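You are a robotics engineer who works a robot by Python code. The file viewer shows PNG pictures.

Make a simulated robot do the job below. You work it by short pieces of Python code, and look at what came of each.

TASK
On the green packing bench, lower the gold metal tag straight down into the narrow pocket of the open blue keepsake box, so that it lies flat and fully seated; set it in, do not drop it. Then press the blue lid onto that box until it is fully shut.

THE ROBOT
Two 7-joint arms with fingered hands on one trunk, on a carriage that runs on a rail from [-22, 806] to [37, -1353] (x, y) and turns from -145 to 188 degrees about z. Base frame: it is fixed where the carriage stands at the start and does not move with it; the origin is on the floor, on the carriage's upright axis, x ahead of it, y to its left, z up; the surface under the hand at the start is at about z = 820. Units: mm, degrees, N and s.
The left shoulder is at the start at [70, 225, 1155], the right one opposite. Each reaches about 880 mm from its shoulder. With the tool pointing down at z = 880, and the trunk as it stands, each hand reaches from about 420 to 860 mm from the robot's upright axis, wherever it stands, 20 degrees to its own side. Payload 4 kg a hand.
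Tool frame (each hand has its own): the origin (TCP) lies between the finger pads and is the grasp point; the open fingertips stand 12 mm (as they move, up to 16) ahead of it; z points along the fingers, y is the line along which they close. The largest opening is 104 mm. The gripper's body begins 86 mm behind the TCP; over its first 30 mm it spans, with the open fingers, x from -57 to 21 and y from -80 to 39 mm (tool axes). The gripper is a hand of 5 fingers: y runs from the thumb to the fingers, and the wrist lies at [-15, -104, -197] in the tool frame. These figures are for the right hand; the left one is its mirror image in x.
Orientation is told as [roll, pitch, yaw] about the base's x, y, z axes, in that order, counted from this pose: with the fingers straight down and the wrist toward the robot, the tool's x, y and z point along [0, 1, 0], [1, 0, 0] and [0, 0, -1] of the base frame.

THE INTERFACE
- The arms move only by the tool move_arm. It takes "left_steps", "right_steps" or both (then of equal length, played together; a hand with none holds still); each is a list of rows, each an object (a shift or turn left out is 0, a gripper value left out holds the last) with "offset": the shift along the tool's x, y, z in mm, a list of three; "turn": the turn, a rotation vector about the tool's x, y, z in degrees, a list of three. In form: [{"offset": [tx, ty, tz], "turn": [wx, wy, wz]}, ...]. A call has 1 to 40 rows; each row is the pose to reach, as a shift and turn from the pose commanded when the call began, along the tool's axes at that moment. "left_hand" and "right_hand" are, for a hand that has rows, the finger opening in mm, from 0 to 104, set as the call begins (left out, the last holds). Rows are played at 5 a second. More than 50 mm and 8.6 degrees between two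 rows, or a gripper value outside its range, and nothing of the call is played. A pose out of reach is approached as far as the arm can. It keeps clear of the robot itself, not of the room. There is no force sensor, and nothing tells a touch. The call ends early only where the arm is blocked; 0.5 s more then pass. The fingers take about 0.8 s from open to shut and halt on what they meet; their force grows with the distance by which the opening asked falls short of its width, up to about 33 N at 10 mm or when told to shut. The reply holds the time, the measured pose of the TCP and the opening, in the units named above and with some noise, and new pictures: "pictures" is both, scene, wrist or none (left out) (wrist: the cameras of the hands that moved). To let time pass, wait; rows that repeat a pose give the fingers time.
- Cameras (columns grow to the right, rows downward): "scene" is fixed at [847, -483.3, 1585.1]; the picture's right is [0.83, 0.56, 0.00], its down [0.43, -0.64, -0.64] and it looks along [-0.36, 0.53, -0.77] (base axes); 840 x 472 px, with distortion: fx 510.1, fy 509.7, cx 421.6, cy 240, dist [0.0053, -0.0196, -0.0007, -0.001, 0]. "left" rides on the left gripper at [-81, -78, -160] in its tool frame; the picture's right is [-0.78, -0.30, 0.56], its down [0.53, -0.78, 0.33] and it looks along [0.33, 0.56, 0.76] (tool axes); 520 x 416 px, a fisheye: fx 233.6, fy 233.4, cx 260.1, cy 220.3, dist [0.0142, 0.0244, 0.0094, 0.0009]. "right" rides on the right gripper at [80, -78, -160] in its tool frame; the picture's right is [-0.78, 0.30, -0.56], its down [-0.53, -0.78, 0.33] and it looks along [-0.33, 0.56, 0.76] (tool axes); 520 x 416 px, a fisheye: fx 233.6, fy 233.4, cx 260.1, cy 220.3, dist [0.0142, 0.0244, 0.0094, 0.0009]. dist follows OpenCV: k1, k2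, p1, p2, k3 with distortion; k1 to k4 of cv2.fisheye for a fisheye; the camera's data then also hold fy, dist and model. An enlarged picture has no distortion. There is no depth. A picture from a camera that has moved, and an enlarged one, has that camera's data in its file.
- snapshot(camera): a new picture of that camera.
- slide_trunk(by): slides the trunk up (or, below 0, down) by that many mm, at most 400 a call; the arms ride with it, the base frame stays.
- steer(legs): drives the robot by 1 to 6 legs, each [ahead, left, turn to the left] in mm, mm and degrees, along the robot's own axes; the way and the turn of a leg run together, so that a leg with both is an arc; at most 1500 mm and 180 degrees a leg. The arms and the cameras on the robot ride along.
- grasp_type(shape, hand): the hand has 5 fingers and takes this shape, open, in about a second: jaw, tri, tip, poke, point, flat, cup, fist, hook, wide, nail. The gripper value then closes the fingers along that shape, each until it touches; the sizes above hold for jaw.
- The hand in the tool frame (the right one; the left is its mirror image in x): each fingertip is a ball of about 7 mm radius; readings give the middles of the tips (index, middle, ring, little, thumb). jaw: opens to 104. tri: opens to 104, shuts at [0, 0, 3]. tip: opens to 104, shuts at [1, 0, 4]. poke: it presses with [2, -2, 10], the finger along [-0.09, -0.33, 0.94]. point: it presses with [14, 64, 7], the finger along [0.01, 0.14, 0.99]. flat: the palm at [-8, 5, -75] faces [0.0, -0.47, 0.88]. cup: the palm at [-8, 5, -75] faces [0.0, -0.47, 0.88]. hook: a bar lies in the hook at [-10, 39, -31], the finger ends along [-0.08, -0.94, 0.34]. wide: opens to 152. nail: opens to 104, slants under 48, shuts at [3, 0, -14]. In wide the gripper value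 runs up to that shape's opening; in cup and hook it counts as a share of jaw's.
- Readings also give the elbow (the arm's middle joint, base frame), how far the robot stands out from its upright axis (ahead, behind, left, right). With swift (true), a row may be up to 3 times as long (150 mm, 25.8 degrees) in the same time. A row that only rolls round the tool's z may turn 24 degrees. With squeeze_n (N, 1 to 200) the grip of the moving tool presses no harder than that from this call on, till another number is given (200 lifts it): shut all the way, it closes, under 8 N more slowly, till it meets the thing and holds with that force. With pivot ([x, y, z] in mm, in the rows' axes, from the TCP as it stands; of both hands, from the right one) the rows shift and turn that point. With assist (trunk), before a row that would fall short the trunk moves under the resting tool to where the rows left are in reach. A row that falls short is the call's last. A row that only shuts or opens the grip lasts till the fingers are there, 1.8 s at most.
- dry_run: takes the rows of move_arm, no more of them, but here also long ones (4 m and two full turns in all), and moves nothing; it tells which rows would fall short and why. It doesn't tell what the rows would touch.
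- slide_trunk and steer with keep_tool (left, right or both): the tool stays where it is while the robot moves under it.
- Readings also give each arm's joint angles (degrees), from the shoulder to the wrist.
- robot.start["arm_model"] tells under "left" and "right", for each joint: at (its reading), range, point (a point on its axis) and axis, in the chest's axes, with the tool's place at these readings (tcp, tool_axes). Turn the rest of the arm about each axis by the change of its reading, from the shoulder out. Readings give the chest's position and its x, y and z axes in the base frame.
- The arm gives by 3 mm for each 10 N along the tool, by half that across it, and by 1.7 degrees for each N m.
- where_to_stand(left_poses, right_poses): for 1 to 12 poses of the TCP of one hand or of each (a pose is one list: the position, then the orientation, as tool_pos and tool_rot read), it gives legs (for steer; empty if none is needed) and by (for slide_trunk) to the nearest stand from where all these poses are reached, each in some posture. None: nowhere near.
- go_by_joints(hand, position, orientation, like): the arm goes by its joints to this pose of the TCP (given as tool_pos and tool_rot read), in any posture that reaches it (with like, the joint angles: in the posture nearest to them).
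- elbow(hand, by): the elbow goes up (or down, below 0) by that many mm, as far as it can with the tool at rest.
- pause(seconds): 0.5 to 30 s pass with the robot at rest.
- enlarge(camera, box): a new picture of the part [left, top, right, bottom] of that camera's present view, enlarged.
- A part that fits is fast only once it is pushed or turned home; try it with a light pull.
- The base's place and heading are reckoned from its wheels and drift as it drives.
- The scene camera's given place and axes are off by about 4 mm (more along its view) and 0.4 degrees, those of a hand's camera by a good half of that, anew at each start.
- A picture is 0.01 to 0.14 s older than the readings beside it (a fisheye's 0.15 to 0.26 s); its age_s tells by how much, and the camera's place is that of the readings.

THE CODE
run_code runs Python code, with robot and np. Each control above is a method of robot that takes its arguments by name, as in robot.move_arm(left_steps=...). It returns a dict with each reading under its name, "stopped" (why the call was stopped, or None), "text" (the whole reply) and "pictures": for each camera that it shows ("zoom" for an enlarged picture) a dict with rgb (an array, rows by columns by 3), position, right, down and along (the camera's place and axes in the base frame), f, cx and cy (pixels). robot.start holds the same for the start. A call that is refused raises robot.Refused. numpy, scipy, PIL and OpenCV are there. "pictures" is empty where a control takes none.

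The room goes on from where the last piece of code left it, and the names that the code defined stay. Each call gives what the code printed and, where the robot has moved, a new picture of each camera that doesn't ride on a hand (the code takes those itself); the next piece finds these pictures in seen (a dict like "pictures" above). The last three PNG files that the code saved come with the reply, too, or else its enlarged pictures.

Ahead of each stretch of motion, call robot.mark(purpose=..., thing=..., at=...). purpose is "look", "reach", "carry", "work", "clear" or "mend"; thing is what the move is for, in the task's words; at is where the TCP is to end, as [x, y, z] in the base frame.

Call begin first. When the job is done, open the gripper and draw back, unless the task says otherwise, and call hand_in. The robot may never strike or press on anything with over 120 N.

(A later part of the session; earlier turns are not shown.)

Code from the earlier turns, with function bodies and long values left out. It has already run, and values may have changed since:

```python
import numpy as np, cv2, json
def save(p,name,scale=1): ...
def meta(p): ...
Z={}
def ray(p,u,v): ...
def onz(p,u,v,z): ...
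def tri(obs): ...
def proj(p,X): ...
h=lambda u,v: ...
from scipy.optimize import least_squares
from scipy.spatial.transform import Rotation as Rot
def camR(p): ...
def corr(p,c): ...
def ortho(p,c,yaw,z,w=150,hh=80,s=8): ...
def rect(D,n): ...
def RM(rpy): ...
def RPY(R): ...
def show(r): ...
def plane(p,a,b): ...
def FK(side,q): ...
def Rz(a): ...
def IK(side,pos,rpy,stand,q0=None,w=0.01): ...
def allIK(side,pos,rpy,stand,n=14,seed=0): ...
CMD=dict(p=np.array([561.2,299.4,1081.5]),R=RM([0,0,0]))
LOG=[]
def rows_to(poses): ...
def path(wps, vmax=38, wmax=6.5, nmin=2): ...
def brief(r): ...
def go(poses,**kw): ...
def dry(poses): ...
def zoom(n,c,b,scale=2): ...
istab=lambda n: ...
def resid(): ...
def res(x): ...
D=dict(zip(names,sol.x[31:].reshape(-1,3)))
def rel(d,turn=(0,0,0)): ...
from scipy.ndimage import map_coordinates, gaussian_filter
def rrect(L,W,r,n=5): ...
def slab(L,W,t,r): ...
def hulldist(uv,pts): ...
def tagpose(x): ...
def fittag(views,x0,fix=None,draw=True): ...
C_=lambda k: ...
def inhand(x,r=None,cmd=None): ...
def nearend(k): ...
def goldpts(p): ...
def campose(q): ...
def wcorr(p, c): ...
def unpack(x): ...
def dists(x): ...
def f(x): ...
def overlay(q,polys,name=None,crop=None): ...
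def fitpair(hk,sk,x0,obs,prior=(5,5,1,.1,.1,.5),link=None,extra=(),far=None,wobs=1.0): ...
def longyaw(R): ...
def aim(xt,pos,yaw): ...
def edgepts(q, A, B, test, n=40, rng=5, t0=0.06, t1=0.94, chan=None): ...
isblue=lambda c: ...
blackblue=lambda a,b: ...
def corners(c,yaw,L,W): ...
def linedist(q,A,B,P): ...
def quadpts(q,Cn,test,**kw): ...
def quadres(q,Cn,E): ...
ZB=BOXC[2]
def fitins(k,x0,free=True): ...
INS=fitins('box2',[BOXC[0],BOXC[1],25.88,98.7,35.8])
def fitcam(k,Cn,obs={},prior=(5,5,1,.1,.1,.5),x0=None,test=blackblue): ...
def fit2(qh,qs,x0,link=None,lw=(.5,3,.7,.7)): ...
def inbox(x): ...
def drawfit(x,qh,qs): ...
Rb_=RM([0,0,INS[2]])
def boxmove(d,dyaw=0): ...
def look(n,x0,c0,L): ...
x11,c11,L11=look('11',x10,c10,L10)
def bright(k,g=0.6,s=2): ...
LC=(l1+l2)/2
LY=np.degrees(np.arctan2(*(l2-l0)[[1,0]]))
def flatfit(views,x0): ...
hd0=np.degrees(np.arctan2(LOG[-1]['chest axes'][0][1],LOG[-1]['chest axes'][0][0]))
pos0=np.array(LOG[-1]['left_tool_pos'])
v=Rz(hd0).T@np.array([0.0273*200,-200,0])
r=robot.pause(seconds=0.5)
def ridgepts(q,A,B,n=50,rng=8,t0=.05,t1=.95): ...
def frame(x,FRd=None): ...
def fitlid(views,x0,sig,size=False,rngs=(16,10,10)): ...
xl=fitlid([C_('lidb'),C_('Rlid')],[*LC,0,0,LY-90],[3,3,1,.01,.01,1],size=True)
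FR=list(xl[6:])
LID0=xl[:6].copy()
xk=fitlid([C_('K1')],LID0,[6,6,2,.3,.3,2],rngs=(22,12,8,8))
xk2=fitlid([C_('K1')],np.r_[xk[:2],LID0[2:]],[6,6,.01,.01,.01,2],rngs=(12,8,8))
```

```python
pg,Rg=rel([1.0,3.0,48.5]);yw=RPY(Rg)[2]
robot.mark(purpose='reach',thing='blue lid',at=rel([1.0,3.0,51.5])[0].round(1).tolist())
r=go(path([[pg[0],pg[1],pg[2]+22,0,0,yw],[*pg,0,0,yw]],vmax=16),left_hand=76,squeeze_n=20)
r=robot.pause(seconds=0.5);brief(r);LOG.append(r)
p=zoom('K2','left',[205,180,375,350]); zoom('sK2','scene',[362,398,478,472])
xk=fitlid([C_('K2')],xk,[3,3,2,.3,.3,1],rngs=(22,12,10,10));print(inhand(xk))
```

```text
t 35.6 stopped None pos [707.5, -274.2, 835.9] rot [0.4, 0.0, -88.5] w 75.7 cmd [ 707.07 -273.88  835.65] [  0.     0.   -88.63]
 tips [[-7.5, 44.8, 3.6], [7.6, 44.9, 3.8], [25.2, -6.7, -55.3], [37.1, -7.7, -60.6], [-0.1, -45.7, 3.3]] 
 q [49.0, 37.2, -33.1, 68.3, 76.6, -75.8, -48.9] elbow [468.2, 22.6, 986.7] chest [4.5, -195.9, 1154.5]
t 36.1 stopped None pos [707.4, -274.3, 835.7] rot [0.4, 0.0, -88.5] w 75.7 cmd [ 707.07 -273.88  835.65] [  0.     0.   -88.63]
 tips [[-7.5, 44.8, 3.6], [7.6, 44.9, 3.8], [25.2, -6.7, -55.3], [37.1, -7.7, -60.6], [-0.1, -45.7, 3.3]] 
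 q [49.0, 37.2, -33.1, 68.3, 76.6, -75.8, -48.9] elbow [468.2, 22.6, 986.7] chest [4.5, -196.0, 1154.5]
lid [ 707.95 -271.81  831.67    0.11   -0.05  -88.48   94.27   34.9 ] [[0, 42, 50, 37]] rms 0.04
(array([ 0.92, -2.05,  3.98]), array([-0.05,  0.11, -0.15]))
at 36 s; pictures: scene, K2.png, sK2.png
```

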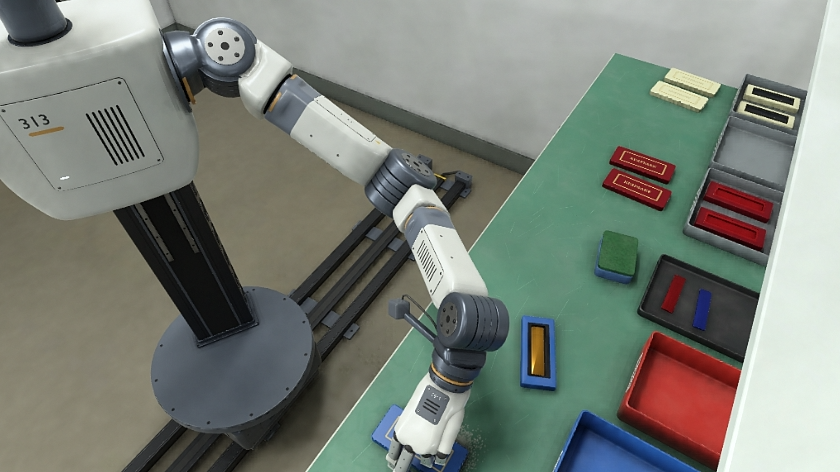

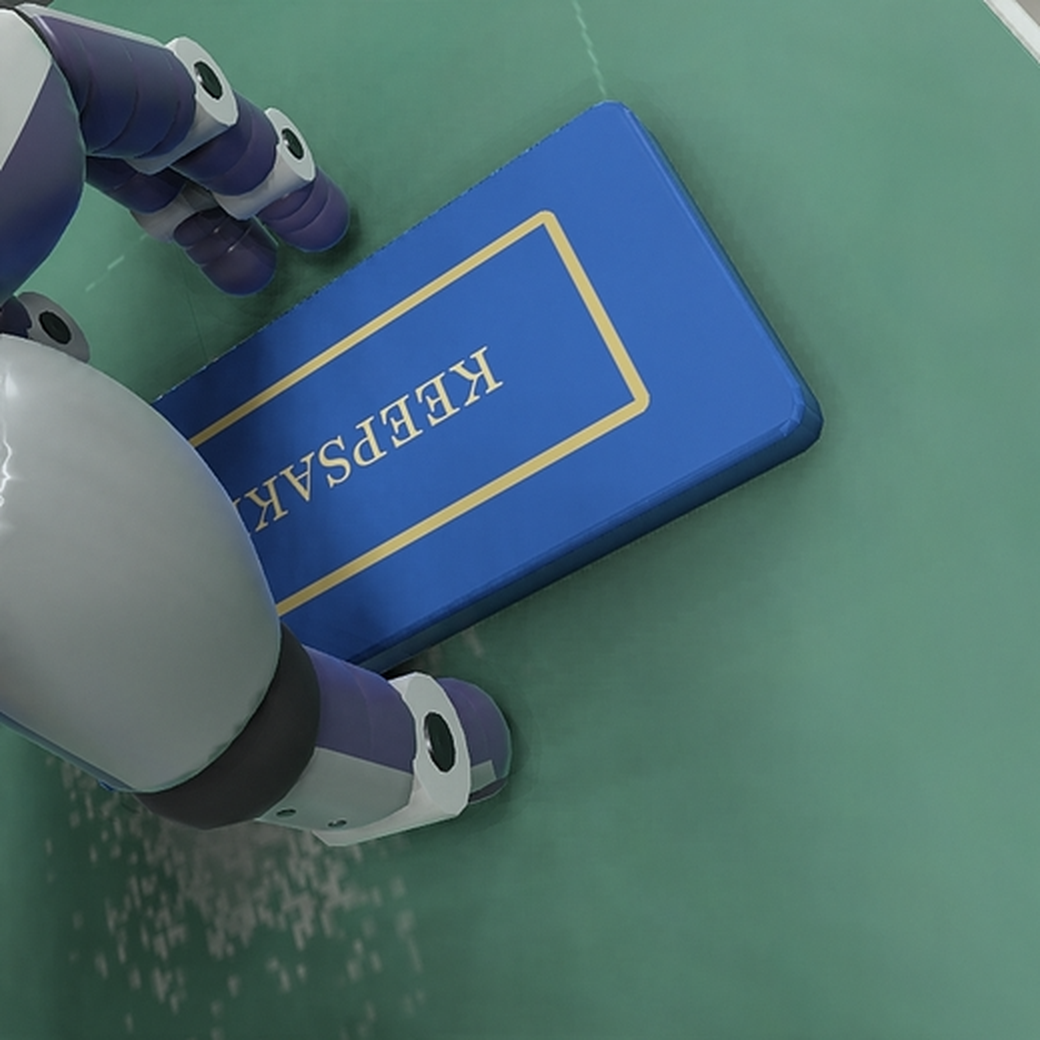

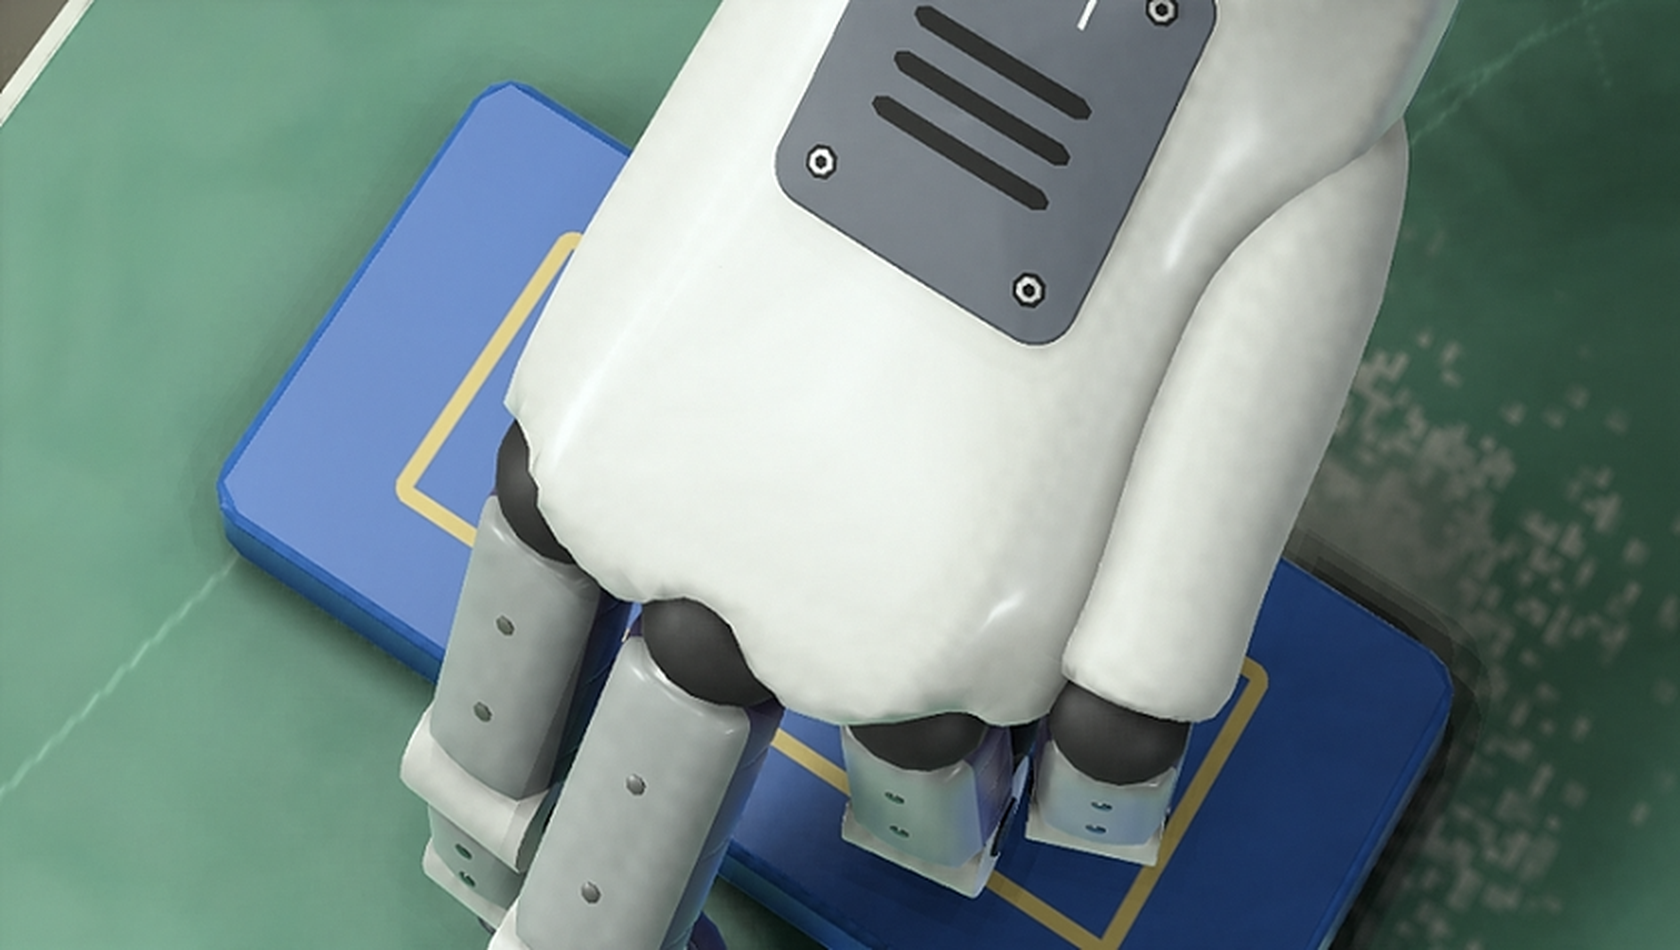

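```python
T_=[]
for k in ['Ltag','H2','H3','H4','H8','H9','H10','H11','H12','H13','T2','K1','K2']:
    o,Rc=campose(C_(k))
    cand=[robot.start]+LOG
    best=min(cand[::-1],key=lambda r:np.linalg.norm((o-np.array(r['left_tool_pos']))@RM(r['left_tool_rot'])-[-80,-79,-160]))
    Rt=RM(best['left_tool_rot']);T_.append(np.r_[(o-np.array(best['left_tool_pos']))@Rt,Rot.from_matrix(Rt.T@Rc).as_rotvec()])
T_=np.array(T_);print(T_[:,:3]);HE=(T_[:,:3].mean(0),Rot.from_rotvec(T_[:,3:]).mean().as_matrix());print(HE[0])
def intool(q,x):
    o,Rc=campose(q);return HE[0]+HE[1]@((x[:3]-o)@Rc),np.degrees(Rot.from_matrix(HE[1]@Rc.T@RM(x[3:6])).as_rotvec())
print(intool(C_('K2'),xk))
qt=dict(Z['K2']);qt['position']=HE[0];qt['right'],qt['down'],qt['along']=HE[1].T
print(proj(qt,np.array(LOG[-1]['left_fingertips']))*2+.5)
```

```text
[[ -80.16  -81.21 -158.81]
 [ -80.16  -80.11 -161.48]
 [ -80.36  -79.58 -160.11]
 [ -79.64  -80.98 -160.48]
 [ -79.06  -80.81 -159.68]
 [ -80.31  -79.48 -160.7 ]
 [ -79.71  -80.49 -160.27]
 [ -79.71  -79.53 -160.13]
 [ -79.76  -79.97 -160.91]
 [ -80.28  -80.92 -159.6 ]
 [ -82.44  -83.26 -159.48]
 [ -81.59  -82.19 -160.37]
 [ -81.49  -82.68 -160.78]]
[ -80.36  -80.86 -160.22]
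(array([ 1.43, -0.31,  4.76]), array([-0.11, -0.33,  0.02]))
[[ 306.18  208.4 ]
 [ 243.73  252.42]
 [ -31.73  492.43]
 [-125.61  535.29]
 [ 449.95  727.04]]
at 36 s; pictures: none, as the robot has not moved
```

```python
r=go([rel([0.8,-0.4,2.5]),rel([0.8,-0.4,3.9])])
r=go([rel([0,0,0])],left_hand=0,squeeze_n=15)
zoom('K3','left',[205,180,375,350])
x3_=fitlid([C_('K3')],xk,[3,3,2,1,1,2],rngs=(22,12,10,10));print(intool(C_('K3'),x3_))
```

```text
t 36.9 stopped None pos [708.8, -273.1, 832.4] rot [0.4, 0.0, -88.5] w 75.7 cmd [ 707.86 -273.46  831.75] [  0.     0.   -88.63]
 tips [[-7.5, 44.8, 3.6], [7.6, 44.9, 3.8], [25.2, -6.7, -55.3], [37.1, -7.7, -60.6], [-0.1, -45.7, 3.3]] 
 q [48.8, 37.0, -33.1, 67.7, 76.6, -75.4, -49.5] elbow [463.0, 24.0, 984.8] chest [4.5, -196.0, 1154.5]
t 38.6 stopped None pos [708.8, -273.0, 832.3] rot [0.4, -0.1, -88.5] w 54.5 cmd [ 707.86 -273.46  831.75] [  0.     0.   -88.63]
 tips [[-7.9, 35.2, 4.6], [9.1, 35.2, 4.5], [25.0, -7.4, -61.4], [36.5, -8.5, -67.3], [-0.7, -35.3, 3.1]] 
 q [48.8, 37.0, -33.1, 67.7, 76.6, -75.4, -49.5] elbow [467.8, 23.4, 984.5] chest [4.5, -196.0, 1154.5]
lid [ 707.48 -270.94  831.56    0.14   -0.12  -88.12   94.27   34.9 ] [[0, 41, 50, 36]] rms 0.03
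(array([ 0.86, -0.35,  0.39]), array([-0.15, -0.22, -0.44]))
at 39 s; pictures: scene, K3.png
```

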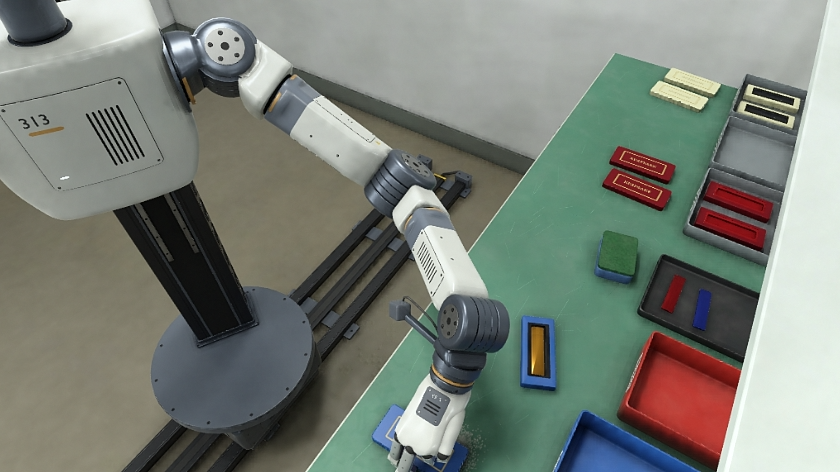

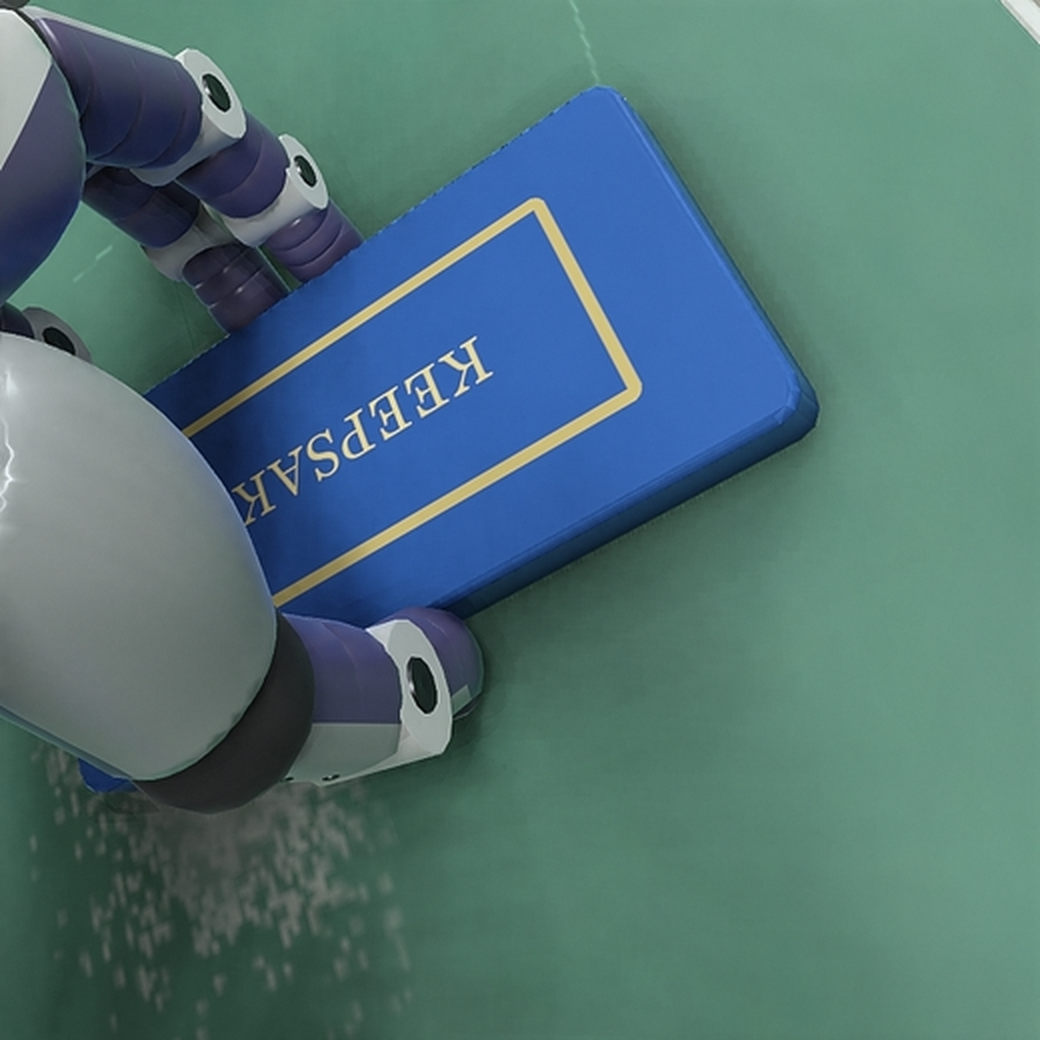

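```python
robot.mark(purpose='carry',thing='blue lid',at=[786,-40,853])
r=go([rel([0,0,-d]) for d in (4,12,22,30,34)])
r=robot.pause(seconds=0.5);brief(r);LOG.append(r)
zoom('K4','left',[205,180,375,350]); zoom('sK4','scene',[358,390,478,472])
def fromtool(q,t):
    o,Rc=campose(q);return np.r_[o+Rc@HE[1].T@(t[0]-HE[0]),RPY(Rc@HE[1].T@Rot.from_rotvec(np.radians(t[1])).as_matrix())]
t3=intool(C_('K3'),x3_)
x4_=fitlid([C_('K4')],fromtool(C_('K4'),t3),[3,3,3,5,5,3],rngs=(22,12,10,10));t4=intool(C_('K4'),x4_);print(t4)
```

```text
t 40.1 stopped None pos [706.8, -273.7, 865.9] rot [0.4, 0.0, -88.5] w 54.5 cmd [ 707.86 -273.46  865.75] [  0.     0.   -88.63]
 tips [[-7.9, 35.2, 4.6], [9.1, 35.2, 4.5], [24.3, -5.1, -65.2], [36.7, -4.5, -70.1], [-0.7, -35.3, 3.1]] 
 q [51.2, 37.9, -32.6, 70.0, 76.9, -78.6, -46.7] elbow [476.8, 23.7, 996.8] chest [4.5, -195.9, 1154.5]
t 40.6 stopped None pos [706.8, -273.9, 865.8] rot [0.4, 0.0, -88.5] w 54.5 cmd [ 707.86 -273.46  865.75] [  0.     0.   -88.63]
 tips [[-7.9, 35.2, 4.6], [9.1, 35.2, 4.5], [24.3, -5.1, -65.2], [36.7, -4.5, -70.1], [-0.7, -35.3, 3.1]] 
 q [51.2, 37.9, -32.6, 70.0, 76.9, -78.7, -46.7] elbow [476.8, 23.7, 996.8] chest [4.5, -196.0, 1154.5]
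lid [ 707.9  -270.76  865.48    0.22   -0.23  -88.25   94.27   34.9 ] [[0, 41, 50, 36]] rms 0.02
(array([ 0.8 , -0.55,  0.54]), array([-0.3 , -0.22, -0.26]))
at 41 s; pictures: scene, K4.png, sK4.png
```

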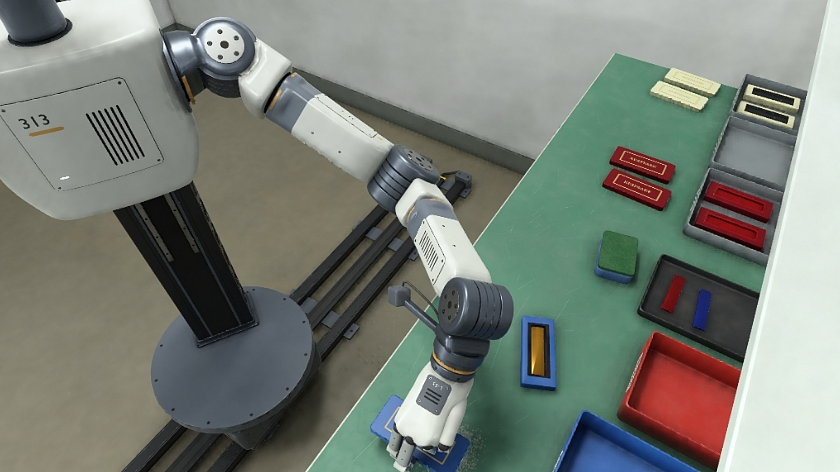

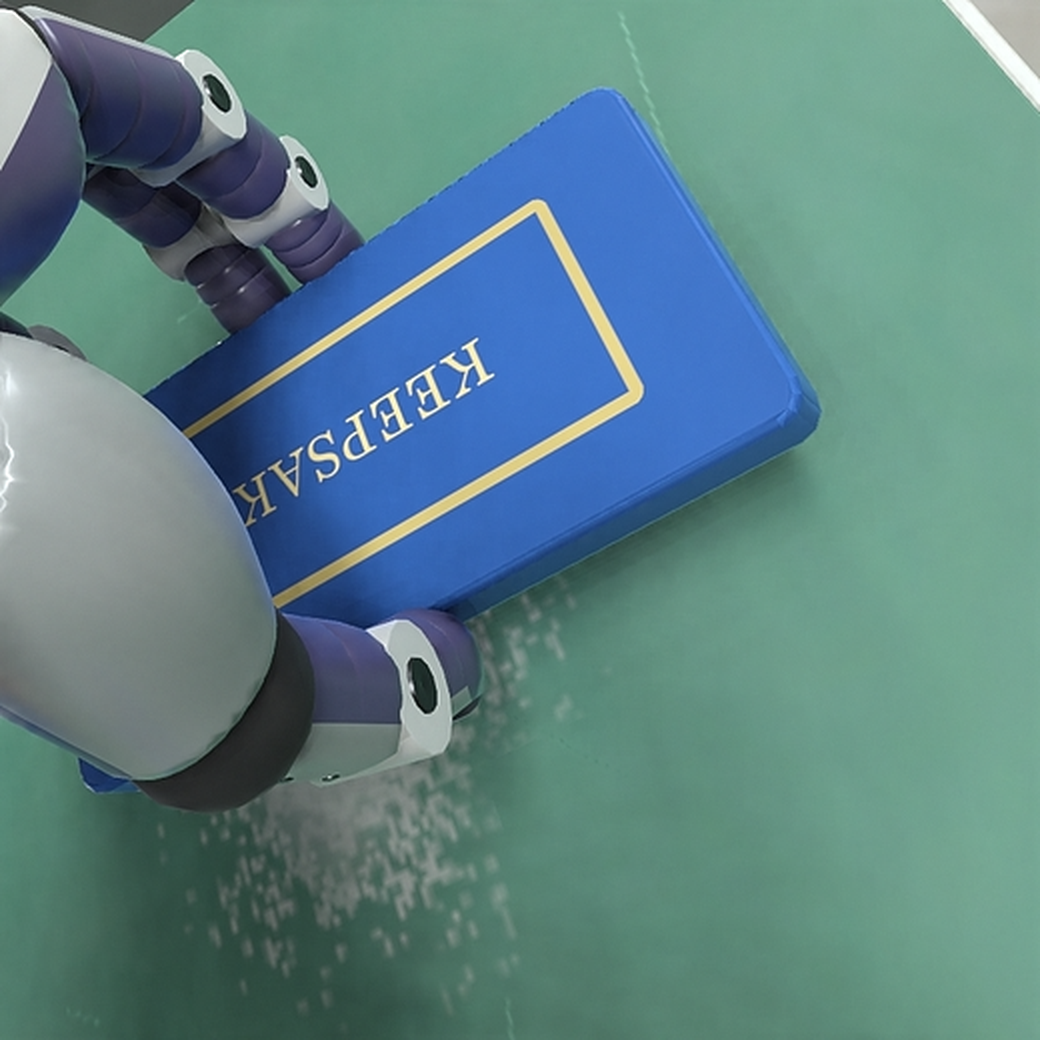

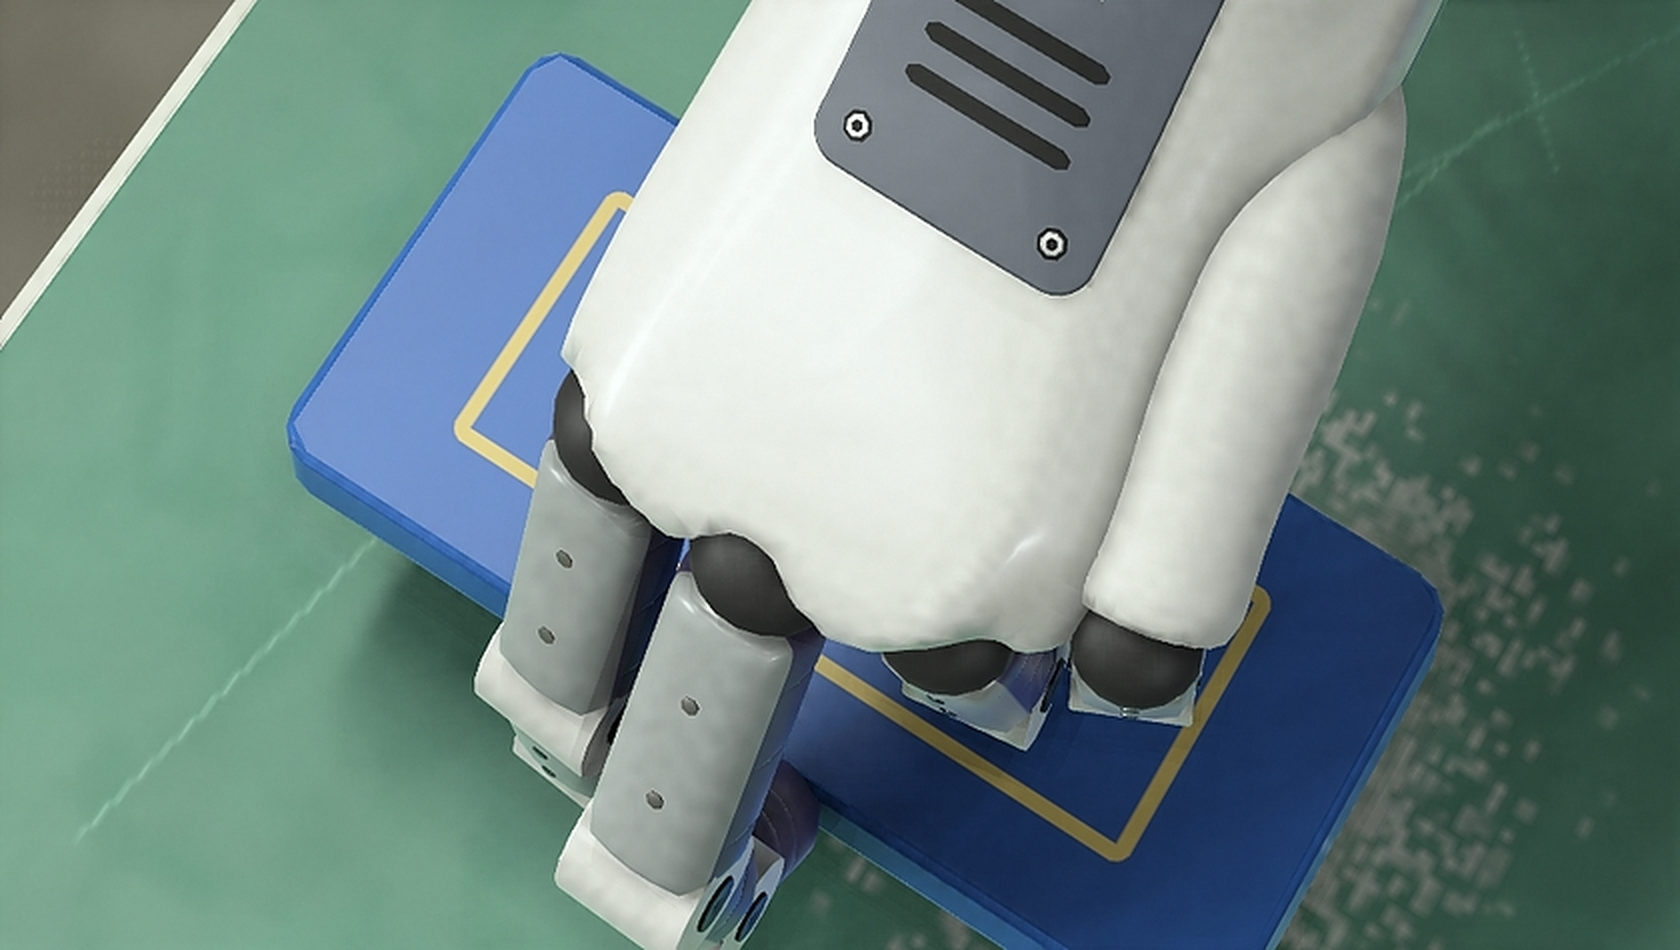

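```python
iT=fitins('T1',INS,False)
def tcpworld(q):
    o,Rc=campose(q);Rt=Rc@HE[1].T;return o-Rt@HE[0],RPY(Rt)
print(tcpworld(wcorr(C_('H11'),c11)))
g=np.array([iT[0],iT[1],852.5])+[2.0,0.4,0]-RM([0,0,25.8])@[0.8,-0.5,0];yw=25.8-0.4
P=path([[745,-160,874,0,0,-32],[g[0]-1,g[1]-4,866,0,0,yw-2],[*g,0,0,yw]],vmax=25,wmax=7.0)
dry(P)
robot.mark(purpose='carry',thing='blue lid',at=g.round(1).tolist())
r=go(P)
r=robot.pause(seconds=0.5);brief(r);LOG.append(r)
zoom('K5','left',[205,180,375,350]); zoom('sK5','scene',[488,302,592,398]); zoom('K5b','left',[215,150,435,370])
x5_=fitlid([C_('K5')],fromtool(C_('K5'),t4),[3,3,3,5,5,3],rngs=(22,12,10,10));t5=intool(C_('K5'),x5_);print(t5)
```

```text
T1 [785.59 -39.43  25.79  99.22  36.07] [40, 40, 40, 40]
(array([786.79, -39.05, 830.55]), array([-0.17, -0.3 , 27.64]))
21 every row is in reach
left fingertips at the last pose, as now bent (base frame): [[823.0, -32.0, 849.0], [816.0, -17.0, 849.0], [773.0, -19.0, 918.0], [767.0, -9.0, 923.0], [757.0, -55.0, 850.0]]
t 45.3 stopped None pos [786.5, -39.7, 853.7] rot [-0.1, -0.5, 25.5] w 54.5 cmd [788.39 -39.53 852.5 ] [ 0.   0.  25.4]
 tips [[-7.9, 35.2, 4.6], [9.1, 35.2, 4.5], [24.3, -5.1, -65.2], [36.7, -4.5, -70.1], [-0.7, -35.3, 3.1]] 
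 q [35.9, 50.1, -22.4, 83.5, 21.9, -86.6, 61.5] elbow [430.1, 113.5, 981.7] chest [4.5, -196.1, 1154.1]
t 45.8 stopped None pos [786.5, -39.5, 853.4] rot [-0.1, -0.5, 25.5] w 54.5 cmd [788.39 -39.53 852.5 ] [ 0.   0.  25.4]
 tips [[-7.9, 35.2, 4.6], [9.1, 35.2, 4.5], [24.3, -5.1, -65.2], [36.7, -4.5, -70.1], [-0.7, -35.3, 3.1]] 
 q [35.8, 50.1, -22.4, 83.5, 21.9, -86.5, 61.4] elbow [430.1, 113.5, 981.7] chest [4.5, -196.0, 1154.1]
lid [788.08 -39.15 852.79  -0.25  -0.73  25.67  94.27  34.9 ] [[0, 41, 50, 36]] rms 0.02
(array([ 0.78, -0.61,  0.58]), array([-0.26, -0.2 , -0.26]))
at 46 s; pictures: scene, K5.png, sK5.png, K5b.png
```

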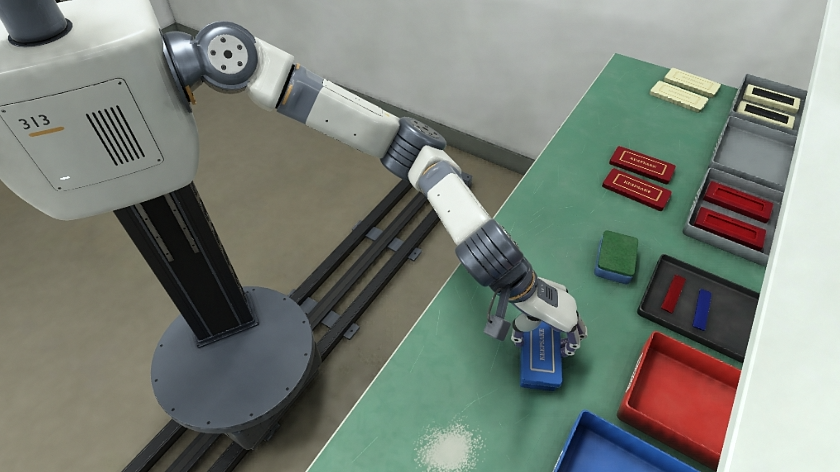

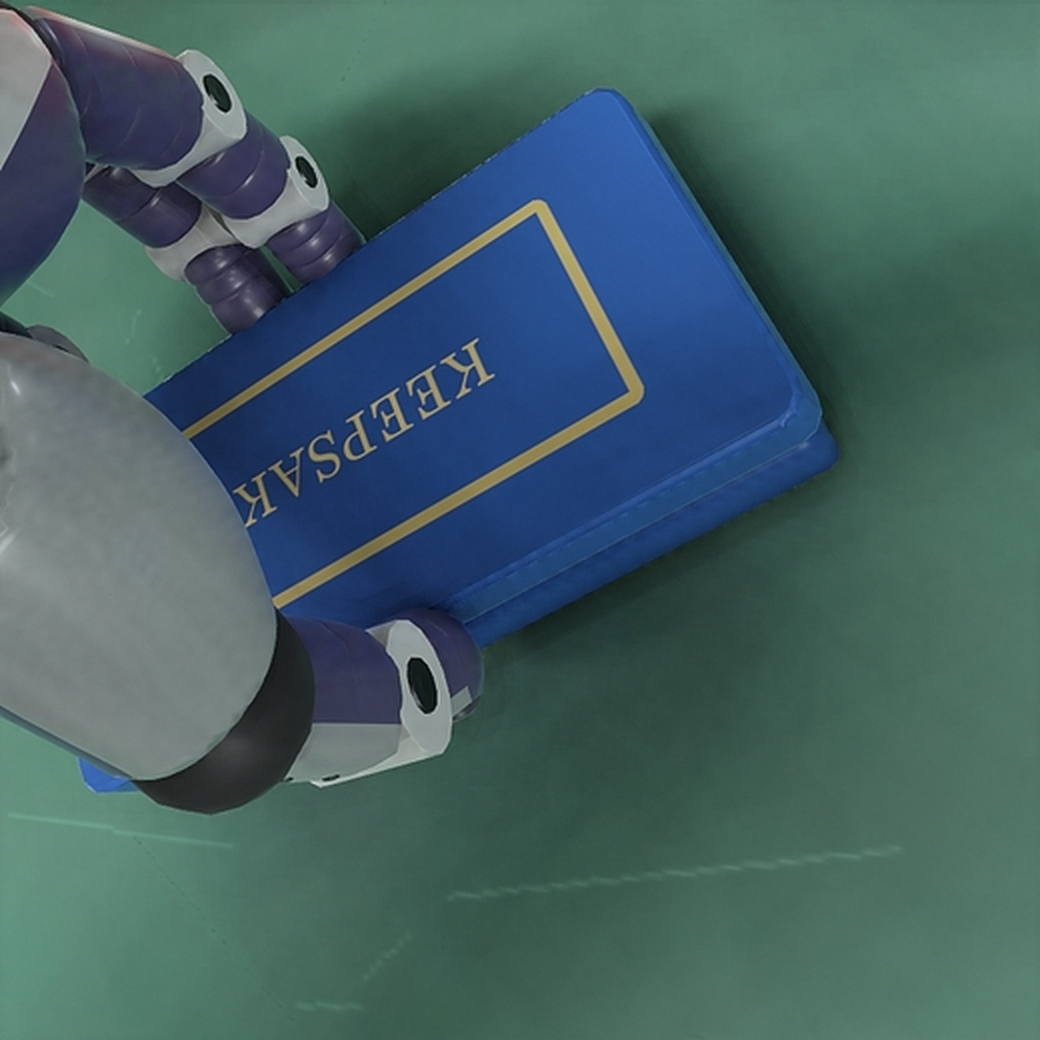

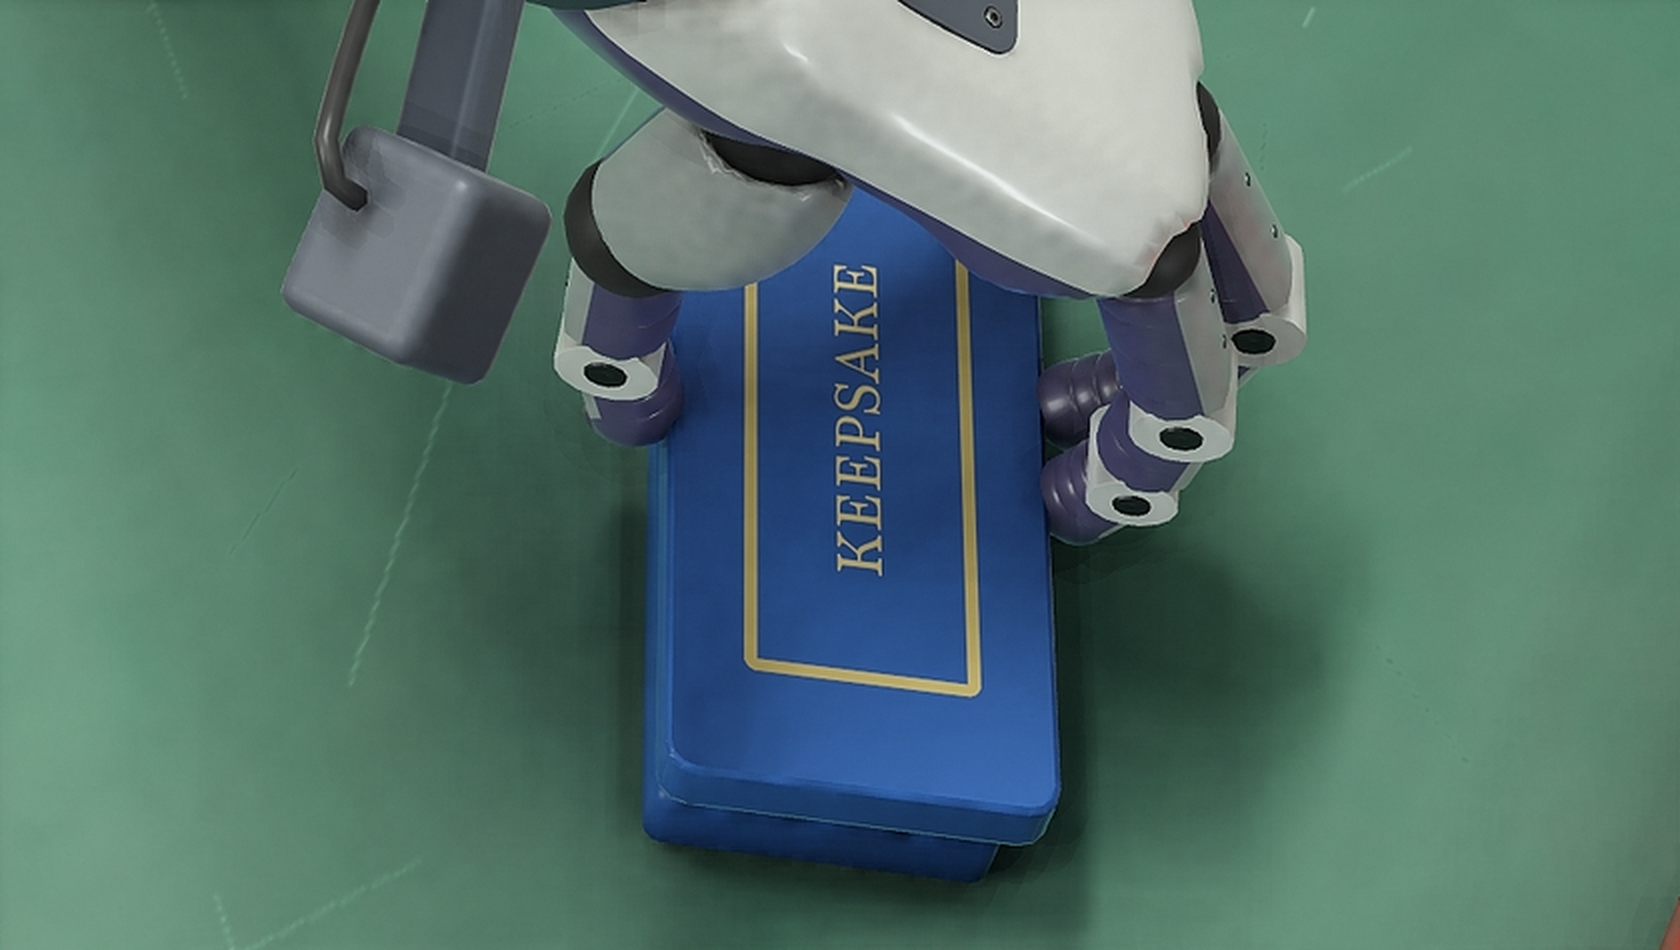

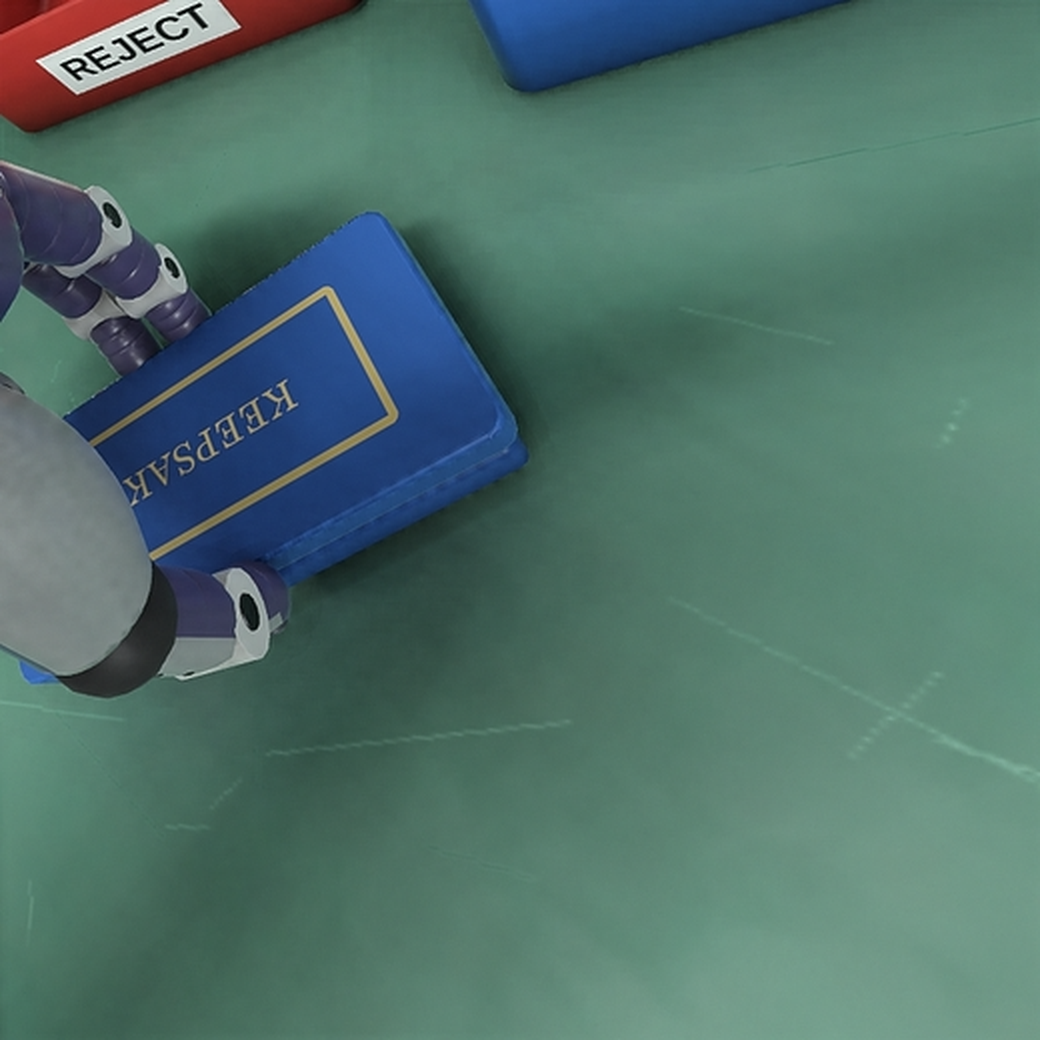

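```python
def bluepts(p,seed):
    im=cv2.GaussianBlur(p['rgb'].astype(float),(0,0),0.5);R,G,B=im[...,0],im[...,1],im[...,2]
    g=(B-G)/(B+G+20);m=(g>0.05).astype(np.uint8);n,lab,st_,_=cv2.connectedComponentsWithStats(m)
    u,v=np.round(proj(p,seed)[0]).astype(int);m=(lab==lab[v,u]).astype(np.uint8)
    c=max(cv2.findContours(m,cv2.RETR_EXTERNAL,cv2.CHAIN_APPROX_NONE)[0],key=len)[:,0].astype(float)
    tg=np.roll(c,-4,0)-np.roll(c,4,0);nr=np.c_[-tg[:,1],tg[:,0]];nr/=np.linalg.norm(nr,axis=1,keepdims=True)+1e-9
    if np.mean(np.sum(nr*(c-c.mean(0)),1))<0: nr=-nr
    return (c+.5*nr)[::3]
def rbox(L,W,H,r,e,e2):
    P=[]
    for a in np.radians([0,30,60,90]):
        i=e*(1-np.cos(a));o=rrect(L-2*i,W-2*i,max(r-i,.1));P.append(np.c_[o,np.full(len(o),e*(1-np.sin(a)))])
        i=e2*(1-np.cos(a));o=rrect(L-2*i,W-2*i,max(r-i,.1));P.append(np.c_[o,np.full(len(o),H-e2*(1-np.sin(a)))])
    return np.vstack(P)
seed=np.array([INS[0],INS[1],ZB])+Rb_@[56,0,0]
V=[C_('box2'),C_('Lbox'),C_('Rbox')];G=[bluepts(q,seed) for q in V]
def f(x):
    W=np.array([INS[0],INS[1],ZB])+(rbox(*x[2:8])+[x[0],x[1],0])@Rb_.T
    return np.r_[np.concatenate([hulldist(proj(q,W),g) for q,g in zip(V,G)]),(x[5:8]-[3,2,1])/.5]
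s=least_squares(f,[0,0,126,55,14.8,3,2,1],loss='cauchy',f_scale=.7);print('box',s.x,np.median(abs(s.fun)));BX=s.x
V=[C_('lidb'),C_('Rlid')];G=[bluepts(q,LID0[:3]+[55,0,0]) for q in V]
def f(x):
    W=LID0[:3]+(rbox(*x[2:8])+[x[0],x[1],0])@RM(LID0[3:6]).T
    return np.r_[np.concatenate([hulldist(proj(q,W),g) for q,g in zip(V,G)]),(x[5:8]-[5,1.5,.3])/.5]
s=least_squares(f,[0,0,133,61.3,11.7,5,1.5,.3],loss='cauchy',f_scale=.7);print('lid',s.x,np.median(abs(s.fun)));LX=s.x
# table marks from the near view H9b (tied to the insert)
def lidworld(hk,sk,obs,x0,zs=.7):
    qs=C_(sk);x=np.r_[x0[:6],np.zeros(6)]
    x[:6]=fitlid([qs],x0,[4,4,.01,.01,.01,2],rngs=(20,12,9))[:6]
    Cn=frame(x);Es=[ridgepts(qs,Cn[i],Cn[(i+1)%4],rng=9) for i in range(4)]
    Cn=frame(x0);Eh=[ridgepts(C_(hk),Cn[i],Cn[(i+1)%4],rng=10) for i in range(4)]
    def f(x):
        r=[quadres(qs,frame(x),Es)*.7,quadres(wcorr(C_(hk),x[6:]),frame(x),Eh)*.7,x[6:]/[5,5,zs,.15,.15,.5]]
        for k,L in obs.items():
            for n,u,v in L: r.append((proj(wcorr(C_(k),x[6:]),D[n])[0]-h(u,v))/1.0)
        return np.concatenate(r)
    s=least_squares(f,x,loss='soft_l1',f_scale=.5);x=s.x
    print('cam',x[6:],s.fun[-2*sum(len(L) for L in obs.values()):].round(1) if obs else '')
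    print('lid top in box axes (z down)',(x[:3]-[iT[0],iT[1],ZB])@Rb_,'turn',np.degrees(Rot.from_matrix(Rb_.T@RM(x[3:6])).as_rotvec()))
    return x
w5=lidworld('K5','sK5',{'K5':[('t5',447,898),('t6',901,849),('t7',234,846)]},x5_)
w5b=lidworld('K5','sK5',{},x5_)
```

```text
box [ -0.15   0.09 127.46  55.4   15.09   3.5    2.84   1.65] 0.29082364491856083
lid [  0.05  -0.01 133.78  61.74  10.37   5.9    2.09   0.21] 0.5104172983027979
lid [787.37 -38.91 852.79  -0.25  -0.73  25.79  94.27  34.9 ] [[0, 42, 50, 37]] rms 0.05
cam [-0.34  0.27 -0.14 -0.03 -0.01  0.12] [-0.2 -0.2 -0.  -0.   0.8  0.2]
lid top in box axes (z down) [ -0.45   1.78 -19.23] turn [-0.43 -0.24 -0.  ]
lid [787.37 -38.91 852.79  -0.25  -0.73  25.79  94.27  34.9 ] [[0, 42, 50, 37]] rms 0.05
cam [-0.42  0.18 -0.01 -0.    0.    0.08] 
lid top in box axes (z down) [ -0.44   1.76 -19.33] turn [-0.47 -0.12 -0.01]
at 46 s; pictures: none, as the robot has not moved
```

```python
def bm(d,turn=(0,0,0)): return (CMD['p']+Rb_@np.array(d,float),Rb_@Rot.from_rotvec(np.radians(turn)).as_matrix()@Rb_.T@CMD['R'])
tn=(.45,.2,0)
robot.mark(purpose='carry',thing='blue lid',at=bm([.3,-1.7,6.5])[0].round(1).tolist())
r=go([bm([.3,-1.7,2.5],tn),bm([.3,-1.7,6.5],tn)])
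r=robot.pause(seconds=0.5);brief(r);LOG.append(r)
def looklid(n,t):
    zoom('K'+n,'left',[205,180,375,350]); zoom('sK'+n,'scene',[494,316,586,398])
    x=fitlid([C_('K'+n)],fromtool(C_('K'+n),t),[3,3,3,5,5,3],rngs=(22,12,10,10));t2=intool(C_('K'+n),x);print('in tool',t2)
    return x,t2
x6_,t6=looklid('6',t5)
def obsauto(k,c0):
    # the table marks are re-found by matching patches of K5, mapped over the bench plane
    out=[];q0=wcorr(C_('K5'),w5[6:]);q1=wcorr(C_(k),c0)
    for n in ['t5','t6','t7']:
        a=ortho(q0,D[n],0,D[n][2],14,14,6);b=ortho(q1,D[n],0,D[n][2],26,26,6)
        hp=lambda im:(lambda g:g-cv2.GaussianBlur(g,(0,0),6))(im[...,1].astype(np.float32))
        m=cv2.matchTemplate(hp(b),hp(a),cv2.TM_CCOEFF_NORMED);j,i=np.unravel_index(m.argmax(),m.shape)
        X=D[n]+[(i-36)/6,-(j-36)/6,0];u,v=proj(q1,X)[0]*2+.5;out.append((n,u,v));print(n,round(float(m.max()),2),end='; ')
    print();return out
w6=lidworld('K6','sK6',{'K6':obsauto('K6',w5[6:])},x6_)
```

```text
t 46.5 stopped None pos [787.9, -40.2, 846.4] rot [-0.1, 0.0, 25.4] w 54.2 cmd [786.73 -40.   846.  ] [ 0.2   0.45 25.4 ]
 tips [[-7.9, 35.2, 4.6], [9.1, 35.2, 4.5], [24.3, -5.1, -65.2], [36.7, -4.5, -70.1], [0.6, -35.1, 2.7]] 
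 q [35.5, 49.8, -22.3, 82.8, 22.1, -85.8, 61.4] elbow [431.7, 115.9, 978.0] chest [4.6, -196.0, 1154.1]
t 47.0 stopped None pos [787.8, -40.1, 846.5] rot [0.0, -0.1, 25.4] w 54.2 cmd [786.73 -40.   846.  ] [ 0.2   0.45 25.4 ]
 tips [[-7.9, 35.2, 4.6], [9.1, 35.2, 4.5], [24.3, -5.1, -65.2], [36.7, -4.5, -70.1], [0.6, -35.1, 2.7]] 
 q [35.5, 49.8, -22.3, 82.8, 22.1, -85.9, 61.4] elbow [431.7, 115.9, 978.0] chest [4.5, -196.0, 1154.1]
lid [787.13 -38.11 847.17   0.18   0.05  24.83  94.27  34.9 ] [[0, 41, 50, 36]] rms 0.02
in tool (array([ 1.25, -0.41,  0.5 ]), array([0.02, 0.31, 0.63]))
t5 0.8; t6 0.79; t7 0.88; 
lid [787.27 -39.11 847.17   0.18   0.05  24.89  94.27  34.9 ] [[0, 41, 50, 37]] rms 0.09
cam [ 0.28 -0.82 -0.23  0.01  0.02 -0.11] [ 0.8  0.5 -0.4 -0.  -9.4 -1.2]
lid top in box axes (z down) [ -0.56   1.54 -14.02] turn [0.68 0.73 0.81]
at 47 s; pictures: scene, K6.png, sK6.png
```

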